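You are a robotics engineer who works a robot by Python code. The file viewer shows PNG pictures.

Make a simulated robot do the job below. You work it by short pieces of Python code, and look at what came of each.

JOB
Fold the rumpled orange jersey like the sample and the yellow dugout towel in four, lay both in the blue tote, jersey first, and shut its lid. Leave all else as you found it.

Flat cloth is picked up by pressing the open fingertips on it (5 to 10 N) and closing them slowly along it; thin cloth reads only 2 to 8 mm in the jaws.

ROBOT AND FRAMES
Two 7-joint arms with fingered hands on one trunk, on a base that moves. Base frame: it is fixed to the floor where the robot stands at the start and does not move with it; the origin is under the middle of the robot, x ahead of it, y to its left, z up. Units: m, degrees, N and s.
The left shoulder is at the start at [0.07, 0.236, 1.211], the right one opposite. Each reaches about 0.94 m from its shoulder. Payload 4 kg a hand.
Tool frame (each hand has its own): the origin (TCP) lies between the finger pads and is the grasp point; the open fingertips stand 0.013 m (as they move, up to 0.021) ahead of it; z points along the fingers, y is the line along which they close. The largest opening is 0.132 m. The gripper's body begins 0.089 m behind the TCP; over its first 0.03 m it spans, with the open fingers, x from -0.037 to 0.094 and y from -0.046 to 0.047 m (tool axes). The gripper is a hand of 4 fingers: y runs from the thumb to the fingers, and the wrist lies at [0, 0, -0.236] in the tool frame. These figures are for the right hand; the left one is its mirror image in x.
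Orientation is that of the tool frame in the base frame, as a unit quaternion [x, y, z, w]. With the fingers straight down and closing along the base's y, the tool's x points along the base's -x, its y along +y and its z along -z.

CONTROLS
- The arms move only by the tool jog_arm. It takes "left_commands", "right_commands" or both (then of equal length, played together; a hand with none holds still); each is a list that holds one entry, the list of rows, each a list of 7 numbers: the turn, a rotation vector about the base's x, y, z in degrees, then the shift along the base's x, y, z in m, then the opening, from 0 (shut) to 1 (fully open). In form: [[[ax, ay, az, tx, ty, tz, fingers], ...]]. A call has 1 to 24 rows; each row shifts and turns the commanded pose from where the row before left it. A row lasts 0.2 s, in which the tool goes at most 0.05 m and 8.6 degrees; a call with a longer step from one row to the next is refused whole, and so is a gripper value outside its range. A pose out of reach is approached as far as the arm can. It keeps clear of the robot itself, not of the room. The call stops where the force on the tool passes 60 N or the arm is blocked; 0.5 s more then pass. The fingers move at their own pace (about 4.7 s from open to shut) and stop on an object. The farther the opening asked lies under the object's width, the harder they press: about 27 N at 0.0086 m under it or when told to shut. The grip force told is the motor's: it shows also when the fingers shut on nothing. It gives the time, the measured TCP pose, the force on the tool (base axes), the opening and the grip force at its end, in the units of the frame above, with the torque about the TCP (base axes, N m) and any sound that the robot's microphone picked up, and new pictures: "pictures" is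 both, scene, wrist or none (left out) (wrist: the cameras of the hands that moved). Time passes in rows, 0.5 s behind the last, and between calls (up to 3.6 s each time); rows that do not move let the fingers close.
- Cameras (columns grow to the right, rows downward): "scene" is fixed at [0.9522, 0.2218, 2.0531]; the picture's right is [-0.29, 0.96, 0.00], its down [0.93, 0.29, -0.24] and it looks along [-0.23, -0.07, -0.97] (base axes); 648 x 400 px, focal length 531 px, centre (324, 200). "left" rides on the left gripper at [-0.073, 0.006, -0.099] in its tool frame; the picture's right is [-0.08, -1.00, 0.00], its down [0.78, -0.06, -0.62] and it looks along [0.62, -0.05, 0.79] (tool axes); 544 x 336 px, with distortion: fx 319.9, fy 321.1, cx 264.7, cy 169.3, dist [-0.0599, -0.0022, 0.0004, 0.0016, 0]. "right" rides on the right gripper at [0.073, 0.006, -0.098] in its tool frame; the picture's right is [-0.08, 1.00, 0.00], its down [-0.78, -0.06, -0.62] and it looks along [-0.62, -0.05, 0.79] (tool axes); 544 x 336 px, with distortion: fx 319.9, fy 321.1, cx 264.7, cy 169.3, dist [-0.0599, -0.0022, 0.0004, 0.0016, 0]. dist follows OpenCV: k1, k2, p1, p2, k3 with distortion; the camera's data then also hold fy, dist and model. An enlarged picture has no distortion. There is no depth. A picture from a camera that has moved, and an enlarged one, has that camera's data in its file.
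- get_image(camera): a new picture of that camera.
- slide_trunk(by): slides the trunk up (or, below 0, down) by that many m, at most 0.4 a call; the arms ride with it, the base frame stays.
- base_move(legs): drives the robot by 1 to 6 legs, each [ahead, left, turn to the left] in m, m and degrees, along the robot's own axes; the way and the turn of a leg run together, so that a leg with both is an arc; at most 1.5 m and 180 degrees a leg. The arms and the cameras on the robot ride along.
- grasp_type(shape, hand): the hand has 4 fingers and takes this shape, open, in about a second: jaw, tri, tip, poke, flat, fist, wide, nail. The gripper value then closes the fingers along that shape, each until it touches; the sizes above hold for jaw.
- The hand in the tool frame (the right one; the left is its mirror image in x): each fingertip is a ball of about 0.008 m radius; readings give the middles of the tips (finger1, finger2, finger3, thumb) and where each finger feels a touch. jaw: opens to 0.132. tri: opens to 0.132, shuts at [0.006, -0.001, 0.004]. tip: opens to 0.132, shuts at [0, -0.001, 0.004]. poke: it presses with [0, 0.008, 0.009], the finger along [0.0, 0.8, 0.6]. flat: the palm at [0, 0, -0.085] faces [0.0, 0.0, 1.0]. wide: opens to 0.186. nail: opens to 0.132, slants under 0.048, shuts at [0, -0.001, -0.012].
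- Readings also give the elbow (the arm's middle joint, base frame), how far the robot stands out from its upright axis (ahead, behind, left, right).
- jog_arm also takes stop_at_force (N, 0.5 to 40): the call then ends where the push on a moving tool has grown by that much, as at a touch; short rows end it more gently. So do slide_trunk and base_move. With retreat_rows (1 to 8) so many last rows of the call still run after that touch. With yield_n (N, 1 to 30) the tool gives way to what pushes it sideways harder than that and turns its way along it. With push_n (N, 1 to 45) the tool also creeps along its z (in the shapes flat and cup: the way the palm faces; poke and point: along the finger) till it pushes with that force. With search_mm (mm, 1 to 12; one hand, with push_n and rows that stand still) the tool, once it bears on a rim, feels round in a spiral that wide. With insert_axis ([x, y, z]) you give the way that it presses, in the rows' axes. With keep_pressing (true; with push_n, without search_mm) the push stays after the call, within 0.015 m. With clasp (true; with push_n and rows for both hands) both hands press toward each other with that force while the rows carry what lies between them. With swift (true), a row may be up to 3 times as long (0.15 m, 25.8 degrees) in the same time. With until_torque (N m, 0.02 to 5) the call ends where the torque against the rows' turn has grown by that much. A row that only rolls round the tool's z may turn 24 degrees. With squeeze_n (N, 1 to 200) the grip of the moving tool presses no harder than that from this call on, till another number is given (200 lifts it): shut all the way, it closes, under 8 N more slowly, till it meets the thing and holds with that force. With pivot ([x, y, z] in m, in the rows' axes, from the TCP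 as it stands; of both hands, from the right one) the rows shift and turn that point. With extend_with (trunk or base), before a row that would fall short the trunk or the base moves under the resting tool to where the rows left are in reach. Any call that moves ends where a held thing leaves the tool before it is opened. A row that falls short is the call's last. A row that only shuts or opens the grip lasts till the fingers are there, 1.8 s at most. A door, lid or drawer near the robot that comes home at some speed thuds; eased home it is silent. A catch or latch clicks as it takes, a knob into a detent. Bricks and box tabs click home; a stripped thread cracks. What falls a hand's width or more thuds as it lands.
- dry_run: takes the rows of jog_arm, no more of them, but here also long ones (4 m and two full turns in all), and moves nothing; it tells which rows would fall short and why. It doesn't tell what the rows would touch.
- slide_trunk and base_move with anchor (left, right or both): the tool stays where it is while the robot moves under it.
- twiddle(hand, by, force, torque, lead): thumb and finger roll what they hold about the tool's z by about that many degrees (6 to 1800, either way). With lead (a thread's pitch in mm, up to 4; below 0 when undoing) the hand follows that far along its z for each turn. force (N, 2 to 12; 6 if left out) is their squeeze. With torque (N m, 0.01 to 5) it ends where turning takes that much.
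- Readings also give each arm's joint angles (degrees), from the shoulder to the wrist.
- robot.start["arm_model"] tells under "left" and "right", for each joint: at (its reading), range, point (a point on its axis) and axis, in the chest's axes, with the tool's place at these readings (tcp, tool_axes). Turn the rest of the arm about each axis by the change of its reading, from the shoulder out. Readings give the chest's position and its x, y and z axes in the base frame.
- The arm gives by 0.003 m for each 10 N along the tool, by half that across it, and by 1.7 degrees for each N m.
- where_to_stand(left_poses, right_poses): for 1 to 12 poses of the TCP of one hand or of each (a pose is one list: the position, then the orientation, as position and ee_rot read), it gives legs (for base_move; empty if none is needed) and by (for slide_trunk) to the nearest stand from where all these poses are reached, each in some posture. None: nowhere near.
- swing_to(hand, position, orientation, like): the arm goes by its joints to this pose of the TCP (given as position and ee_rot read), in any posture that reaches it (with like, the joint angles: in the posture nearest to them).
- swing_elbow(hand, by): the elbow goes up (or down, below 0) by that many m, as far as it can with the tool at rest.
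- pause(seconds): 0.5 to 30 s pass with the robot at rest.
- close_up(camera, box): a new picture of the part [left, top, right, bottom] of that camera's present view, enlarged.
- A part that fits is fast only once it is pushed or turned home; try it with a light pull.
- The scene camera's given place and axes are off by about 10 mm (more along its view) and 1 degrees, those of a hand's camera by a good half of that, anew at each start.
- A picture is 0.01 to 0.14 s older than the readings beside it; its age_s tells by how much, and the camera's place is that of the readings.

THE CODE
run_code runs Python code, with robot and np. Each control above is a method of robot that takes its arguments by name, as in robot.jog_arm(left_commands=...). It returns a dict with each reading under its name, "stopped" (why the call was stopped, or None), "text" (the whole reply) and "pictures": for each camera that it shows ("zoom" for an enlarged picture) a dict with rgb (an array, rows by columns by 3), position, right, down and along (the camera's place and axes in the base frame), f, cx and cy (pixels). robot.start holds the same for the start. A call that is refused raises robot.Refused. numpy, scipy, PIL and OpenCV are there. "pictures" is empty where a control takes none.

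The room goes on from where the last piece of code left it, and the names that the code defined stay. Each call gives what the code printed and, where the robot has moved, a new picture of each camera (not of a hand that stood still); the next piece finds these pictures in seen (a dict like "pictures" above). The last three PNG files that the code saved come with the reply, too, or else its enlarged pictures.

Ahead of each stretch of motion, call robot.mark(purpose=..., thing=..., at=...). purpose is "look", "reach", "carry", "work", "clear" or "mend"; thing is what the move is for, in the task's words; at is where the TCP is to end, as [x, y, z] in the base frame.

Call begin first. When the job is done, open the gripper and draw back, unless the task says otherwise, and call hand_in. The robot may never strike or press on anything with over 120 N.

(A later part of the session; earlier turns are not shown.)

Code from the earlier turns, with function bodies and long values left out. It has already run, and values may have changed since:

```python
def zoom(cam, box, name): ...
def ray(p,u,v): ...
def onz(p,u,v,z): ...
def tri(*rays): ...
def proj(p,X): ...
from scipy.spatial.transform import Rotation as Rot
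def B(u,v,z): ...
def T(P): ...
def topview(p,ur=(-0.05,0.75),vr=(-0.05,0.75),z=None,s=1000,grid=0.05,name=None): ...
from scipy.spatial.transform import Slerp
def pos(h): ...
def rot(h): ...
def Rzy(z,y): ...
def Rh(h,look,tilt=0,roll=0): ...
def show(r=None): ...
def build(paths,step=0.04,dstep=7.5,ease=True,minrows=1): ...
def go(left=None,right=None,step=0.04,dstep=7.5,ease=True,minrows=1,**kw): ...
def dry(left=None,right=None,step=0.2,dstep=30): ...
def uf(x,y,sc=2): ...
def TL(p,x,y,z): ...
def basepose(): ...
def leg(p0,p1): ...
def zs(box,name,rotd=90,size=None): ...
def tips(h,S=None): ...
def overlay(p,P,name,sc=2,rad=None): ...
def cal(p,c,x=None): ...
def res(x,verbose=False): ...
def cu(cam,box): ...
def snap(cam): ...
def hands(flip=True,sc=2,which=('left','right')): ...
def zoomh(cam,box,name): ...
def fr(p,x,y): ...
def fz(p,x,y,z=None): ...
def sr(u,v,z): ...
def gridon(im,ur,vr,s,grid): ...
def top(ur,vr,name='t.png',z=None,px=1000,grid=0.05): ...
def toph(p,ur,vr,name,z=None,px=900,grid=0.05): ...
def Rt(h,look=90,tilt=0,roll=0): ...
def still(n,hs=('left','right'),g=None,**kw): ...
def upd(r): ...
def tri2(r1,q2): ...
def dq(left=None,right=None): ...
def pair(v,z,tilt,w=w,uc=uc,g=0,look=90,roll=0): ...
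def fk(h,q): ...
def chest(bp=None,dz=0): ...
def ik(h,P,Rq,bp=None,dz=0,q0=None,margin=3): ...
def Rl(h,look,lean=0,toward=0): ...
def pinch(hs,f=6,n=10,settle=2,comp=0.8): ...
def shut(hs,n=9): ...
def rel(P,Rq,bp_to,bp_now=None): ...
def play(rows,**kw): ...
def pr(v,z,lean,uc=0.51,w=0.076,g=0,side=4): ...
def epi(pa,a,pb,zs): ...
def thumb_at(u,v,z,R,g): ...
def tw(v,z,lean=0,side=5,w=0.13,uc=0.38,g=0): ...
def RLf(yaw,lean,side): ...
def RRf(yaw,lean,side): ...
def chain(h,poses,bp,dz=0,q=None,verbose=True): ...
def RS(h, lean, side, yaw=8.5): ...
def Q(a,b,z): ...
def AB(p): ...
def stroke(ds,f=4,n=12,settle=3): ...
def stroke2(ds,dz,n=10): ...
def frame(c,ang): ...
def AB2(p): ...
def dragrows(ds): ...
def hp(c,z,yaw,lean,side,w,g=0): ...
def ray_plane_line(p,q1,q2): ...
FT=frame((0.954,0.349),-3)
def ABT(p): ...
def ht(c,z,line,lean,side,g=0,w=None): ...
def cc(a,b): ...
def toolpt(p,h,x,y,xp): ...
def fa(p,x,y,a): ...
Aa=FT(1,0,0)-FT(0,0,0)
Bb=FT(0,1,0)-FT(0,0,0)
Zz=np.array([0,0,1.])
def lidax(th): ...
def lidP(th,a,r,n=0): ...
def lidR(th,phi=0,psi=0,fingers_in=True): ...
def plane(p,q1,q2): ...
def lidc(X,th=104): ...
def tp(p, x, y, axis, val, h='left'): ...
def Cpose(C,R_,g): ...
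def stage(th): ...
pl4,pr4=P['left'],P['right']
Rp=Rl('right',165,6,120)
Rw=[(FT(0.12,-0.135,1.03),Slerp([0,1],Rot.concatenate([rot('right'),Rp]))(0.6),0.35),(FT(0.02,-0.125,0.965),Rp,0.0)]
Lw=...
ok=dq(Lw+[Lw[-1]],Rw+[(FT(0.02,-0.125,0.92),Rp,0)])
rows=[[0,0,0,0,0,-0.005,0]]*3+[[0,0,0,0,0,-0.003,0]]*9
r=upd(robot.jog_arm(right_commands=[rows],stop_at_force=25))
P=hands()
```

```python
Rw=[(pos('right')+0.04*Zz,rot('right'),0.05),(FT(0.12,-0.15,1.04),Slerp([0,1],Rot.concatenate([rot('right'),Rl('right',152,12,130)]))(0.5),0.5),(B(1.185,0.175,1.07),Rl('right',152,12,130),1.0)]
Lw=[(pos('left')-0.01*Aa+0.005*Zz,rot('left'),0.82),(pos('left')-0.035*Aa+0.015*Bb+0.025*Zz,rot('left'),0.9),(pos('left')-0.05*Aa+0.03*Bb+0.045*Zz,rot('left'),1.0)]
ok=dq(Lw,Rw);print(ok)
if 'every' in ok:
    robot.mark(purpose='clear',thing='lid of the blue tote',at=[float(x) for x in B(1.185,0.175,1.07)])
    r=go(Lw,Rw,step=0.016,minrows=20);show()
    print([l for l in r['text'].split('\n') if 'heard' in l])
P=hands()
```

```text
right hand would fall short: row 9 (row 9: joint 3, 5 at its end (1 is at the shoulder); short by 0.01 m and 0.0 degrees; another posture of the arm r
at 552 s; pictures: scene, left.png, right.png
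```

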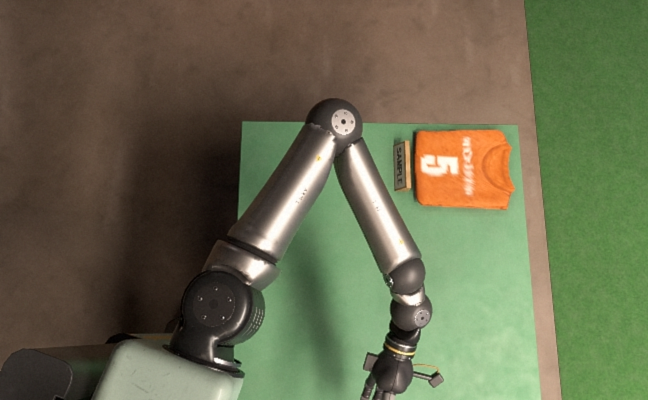

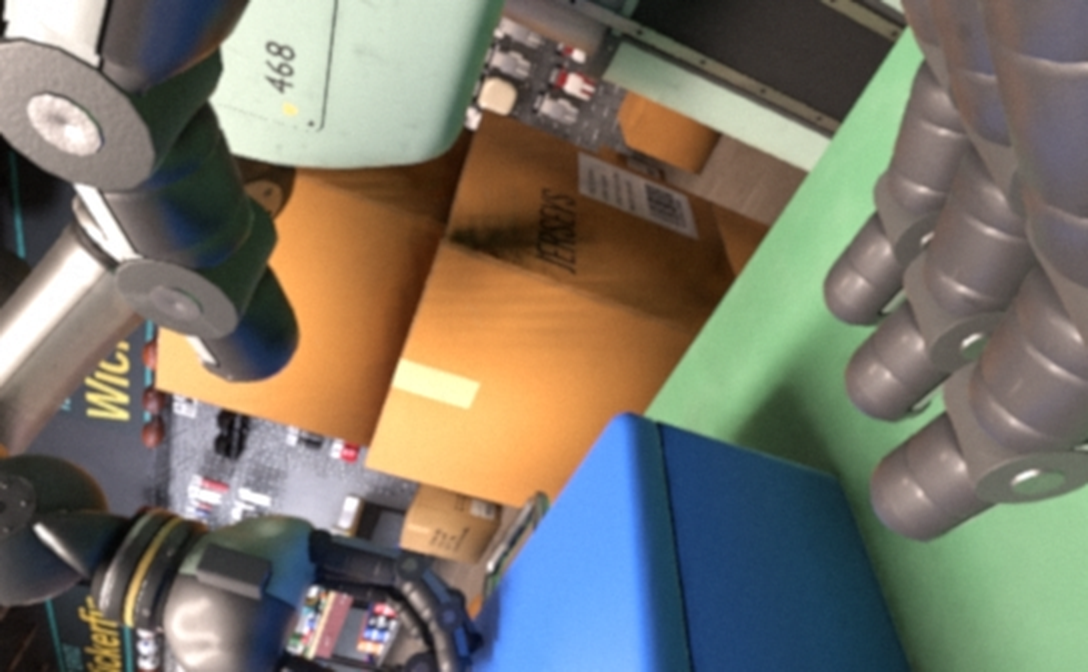

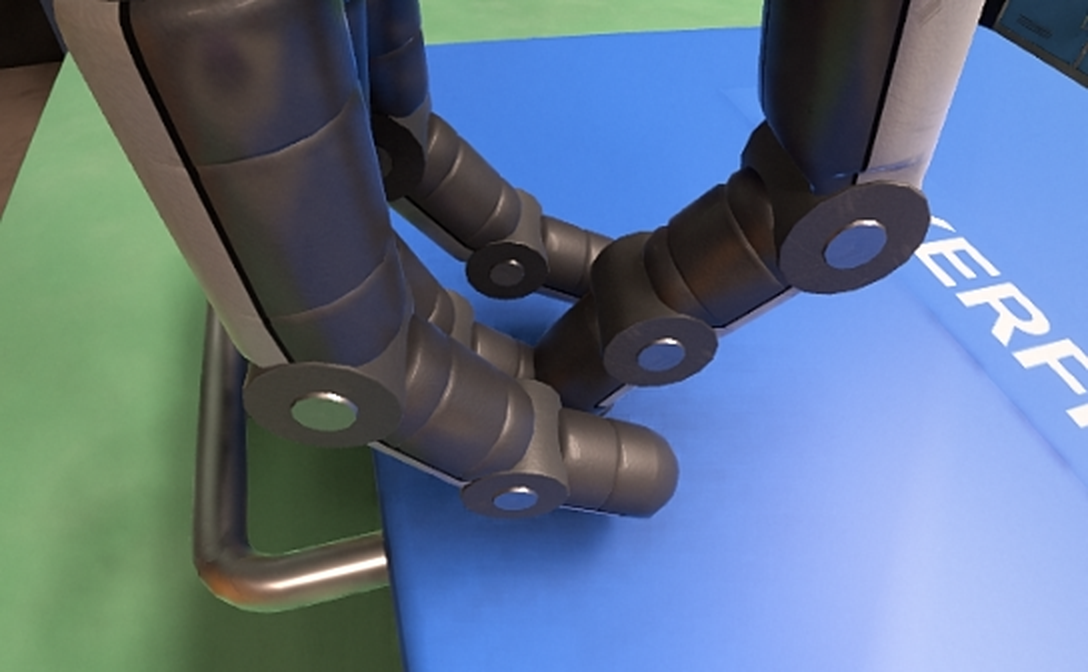

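```python
Rq=Rl('right',152,16,125)
Rw=[(pos('right')+0.04*Zz,rot('right'),0.05),(FT(0.13,-0.135,1.035),Slerp([0,1],Rot.concatenate([rot('right'),Rq]))(0.5),0.5),(B(1.19,0.195,1.06),Rq,1.0)]
ok=dq(Lw,Rw);print(ok)
if 'every' in ok:
    robot.mark(purpose='clear',thing='lid of the blue tote',at=[float(x) for x in B(1.19,0.195,1.06)])
    r=go(Lw,Rw,step=0.016,minrows=20);show()
    print([l for l in r['text'].split('\n') if 'heard' in l])
    P=hands()
    zr=zoomh('right',[250,100,900,640],'zr.png')
```

```text
every row is in reach
L uvz [0.6353 0.3387 1.0336] F [-0.9, -0.9, -0.1] open 0.1304 grip 0.0 q [103.0, 90.7, -111.2, 127.5, -29.4, 42.5, -118.7]
R uvz [1.1902 0.1938 1.0574] F [0.2, 0.3, -0.3] open 0.0822 grip 0.0 q [159.5, 75.6, -141.0, 115.4, -83.8, 25.8, -44.2]
t 556.7 stopped None base [1.1892, -0.0077, 87.3] trunk [-0.687, 0.253]
[]
at 557 s; pictures: scene, right, left, left.png, right.png, zr.png
```

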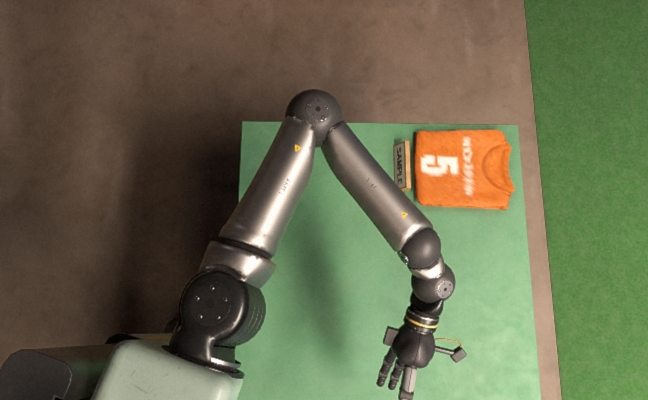

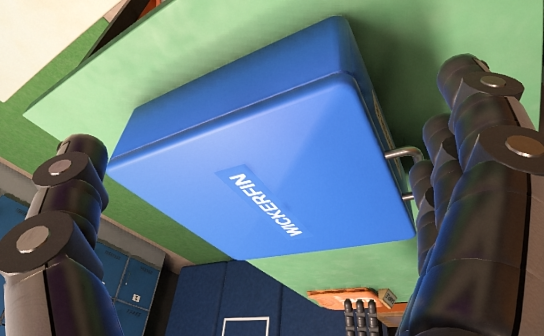

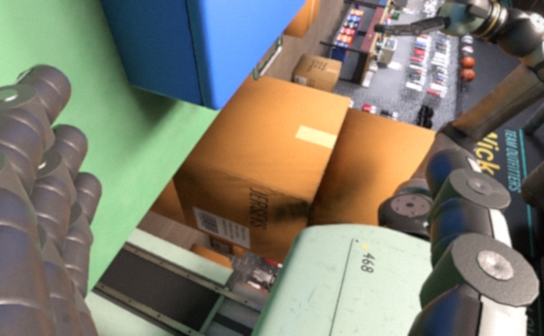

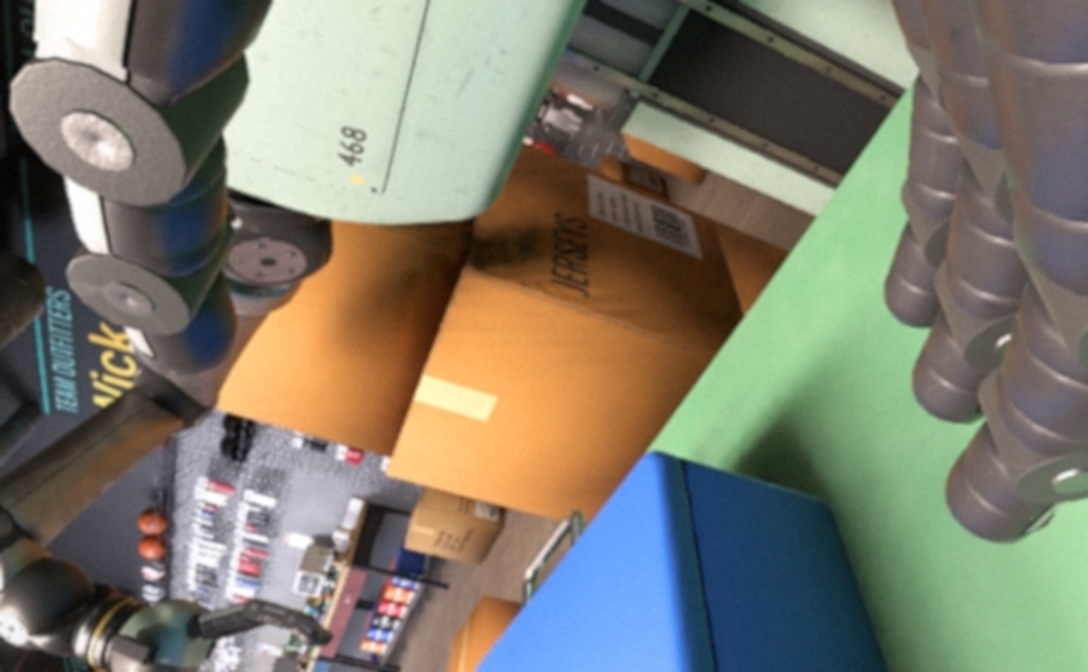

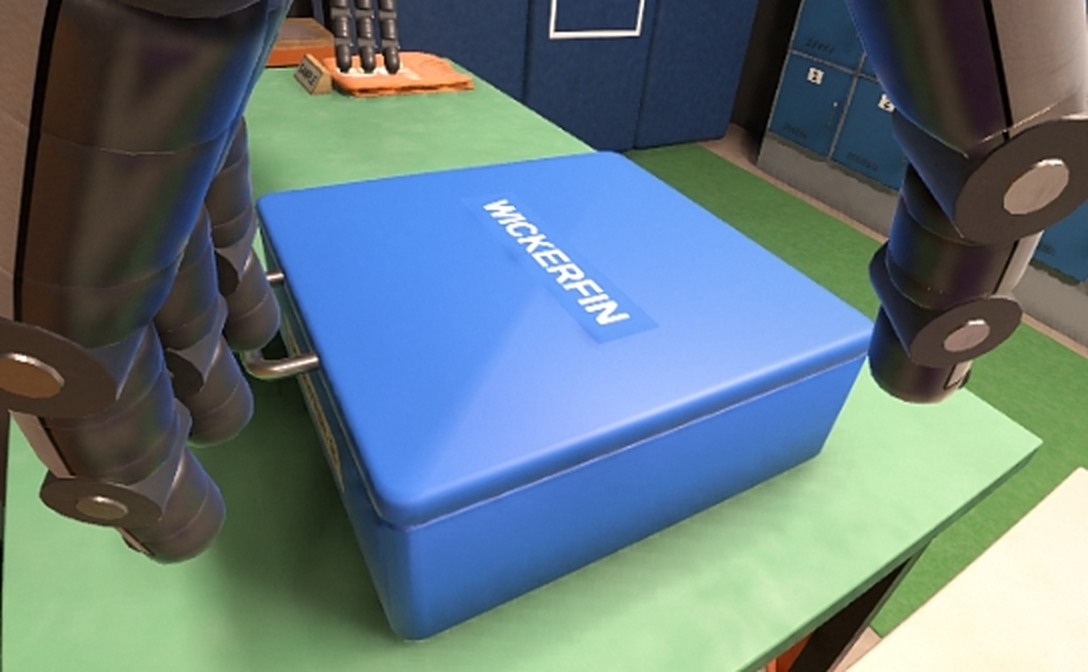

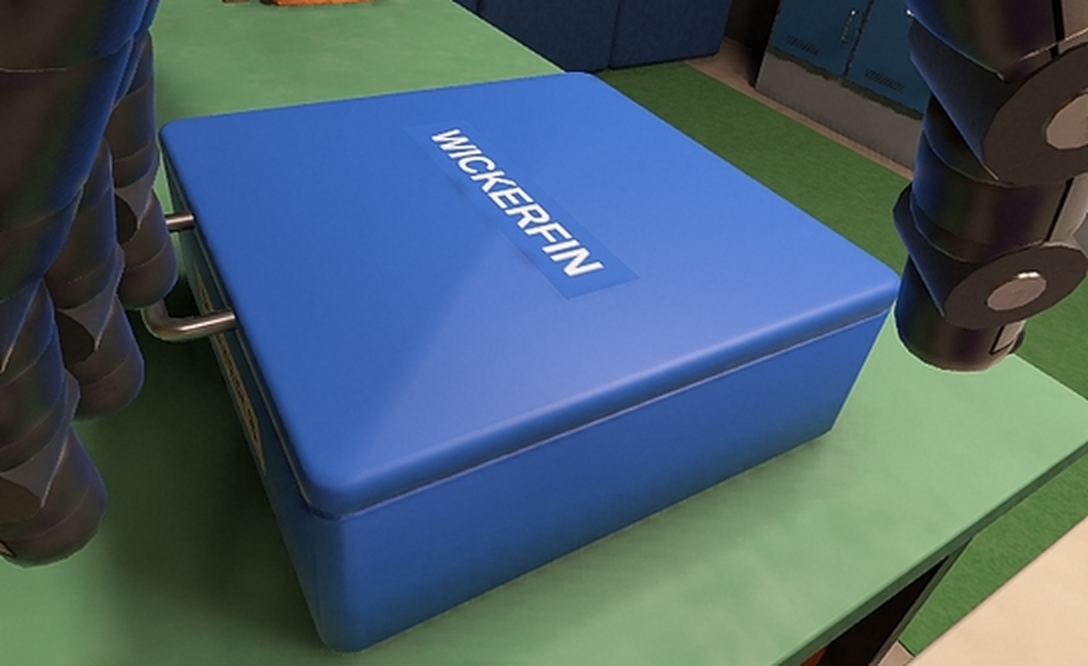

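Request:
hand_in()

```text
Handed in.
```

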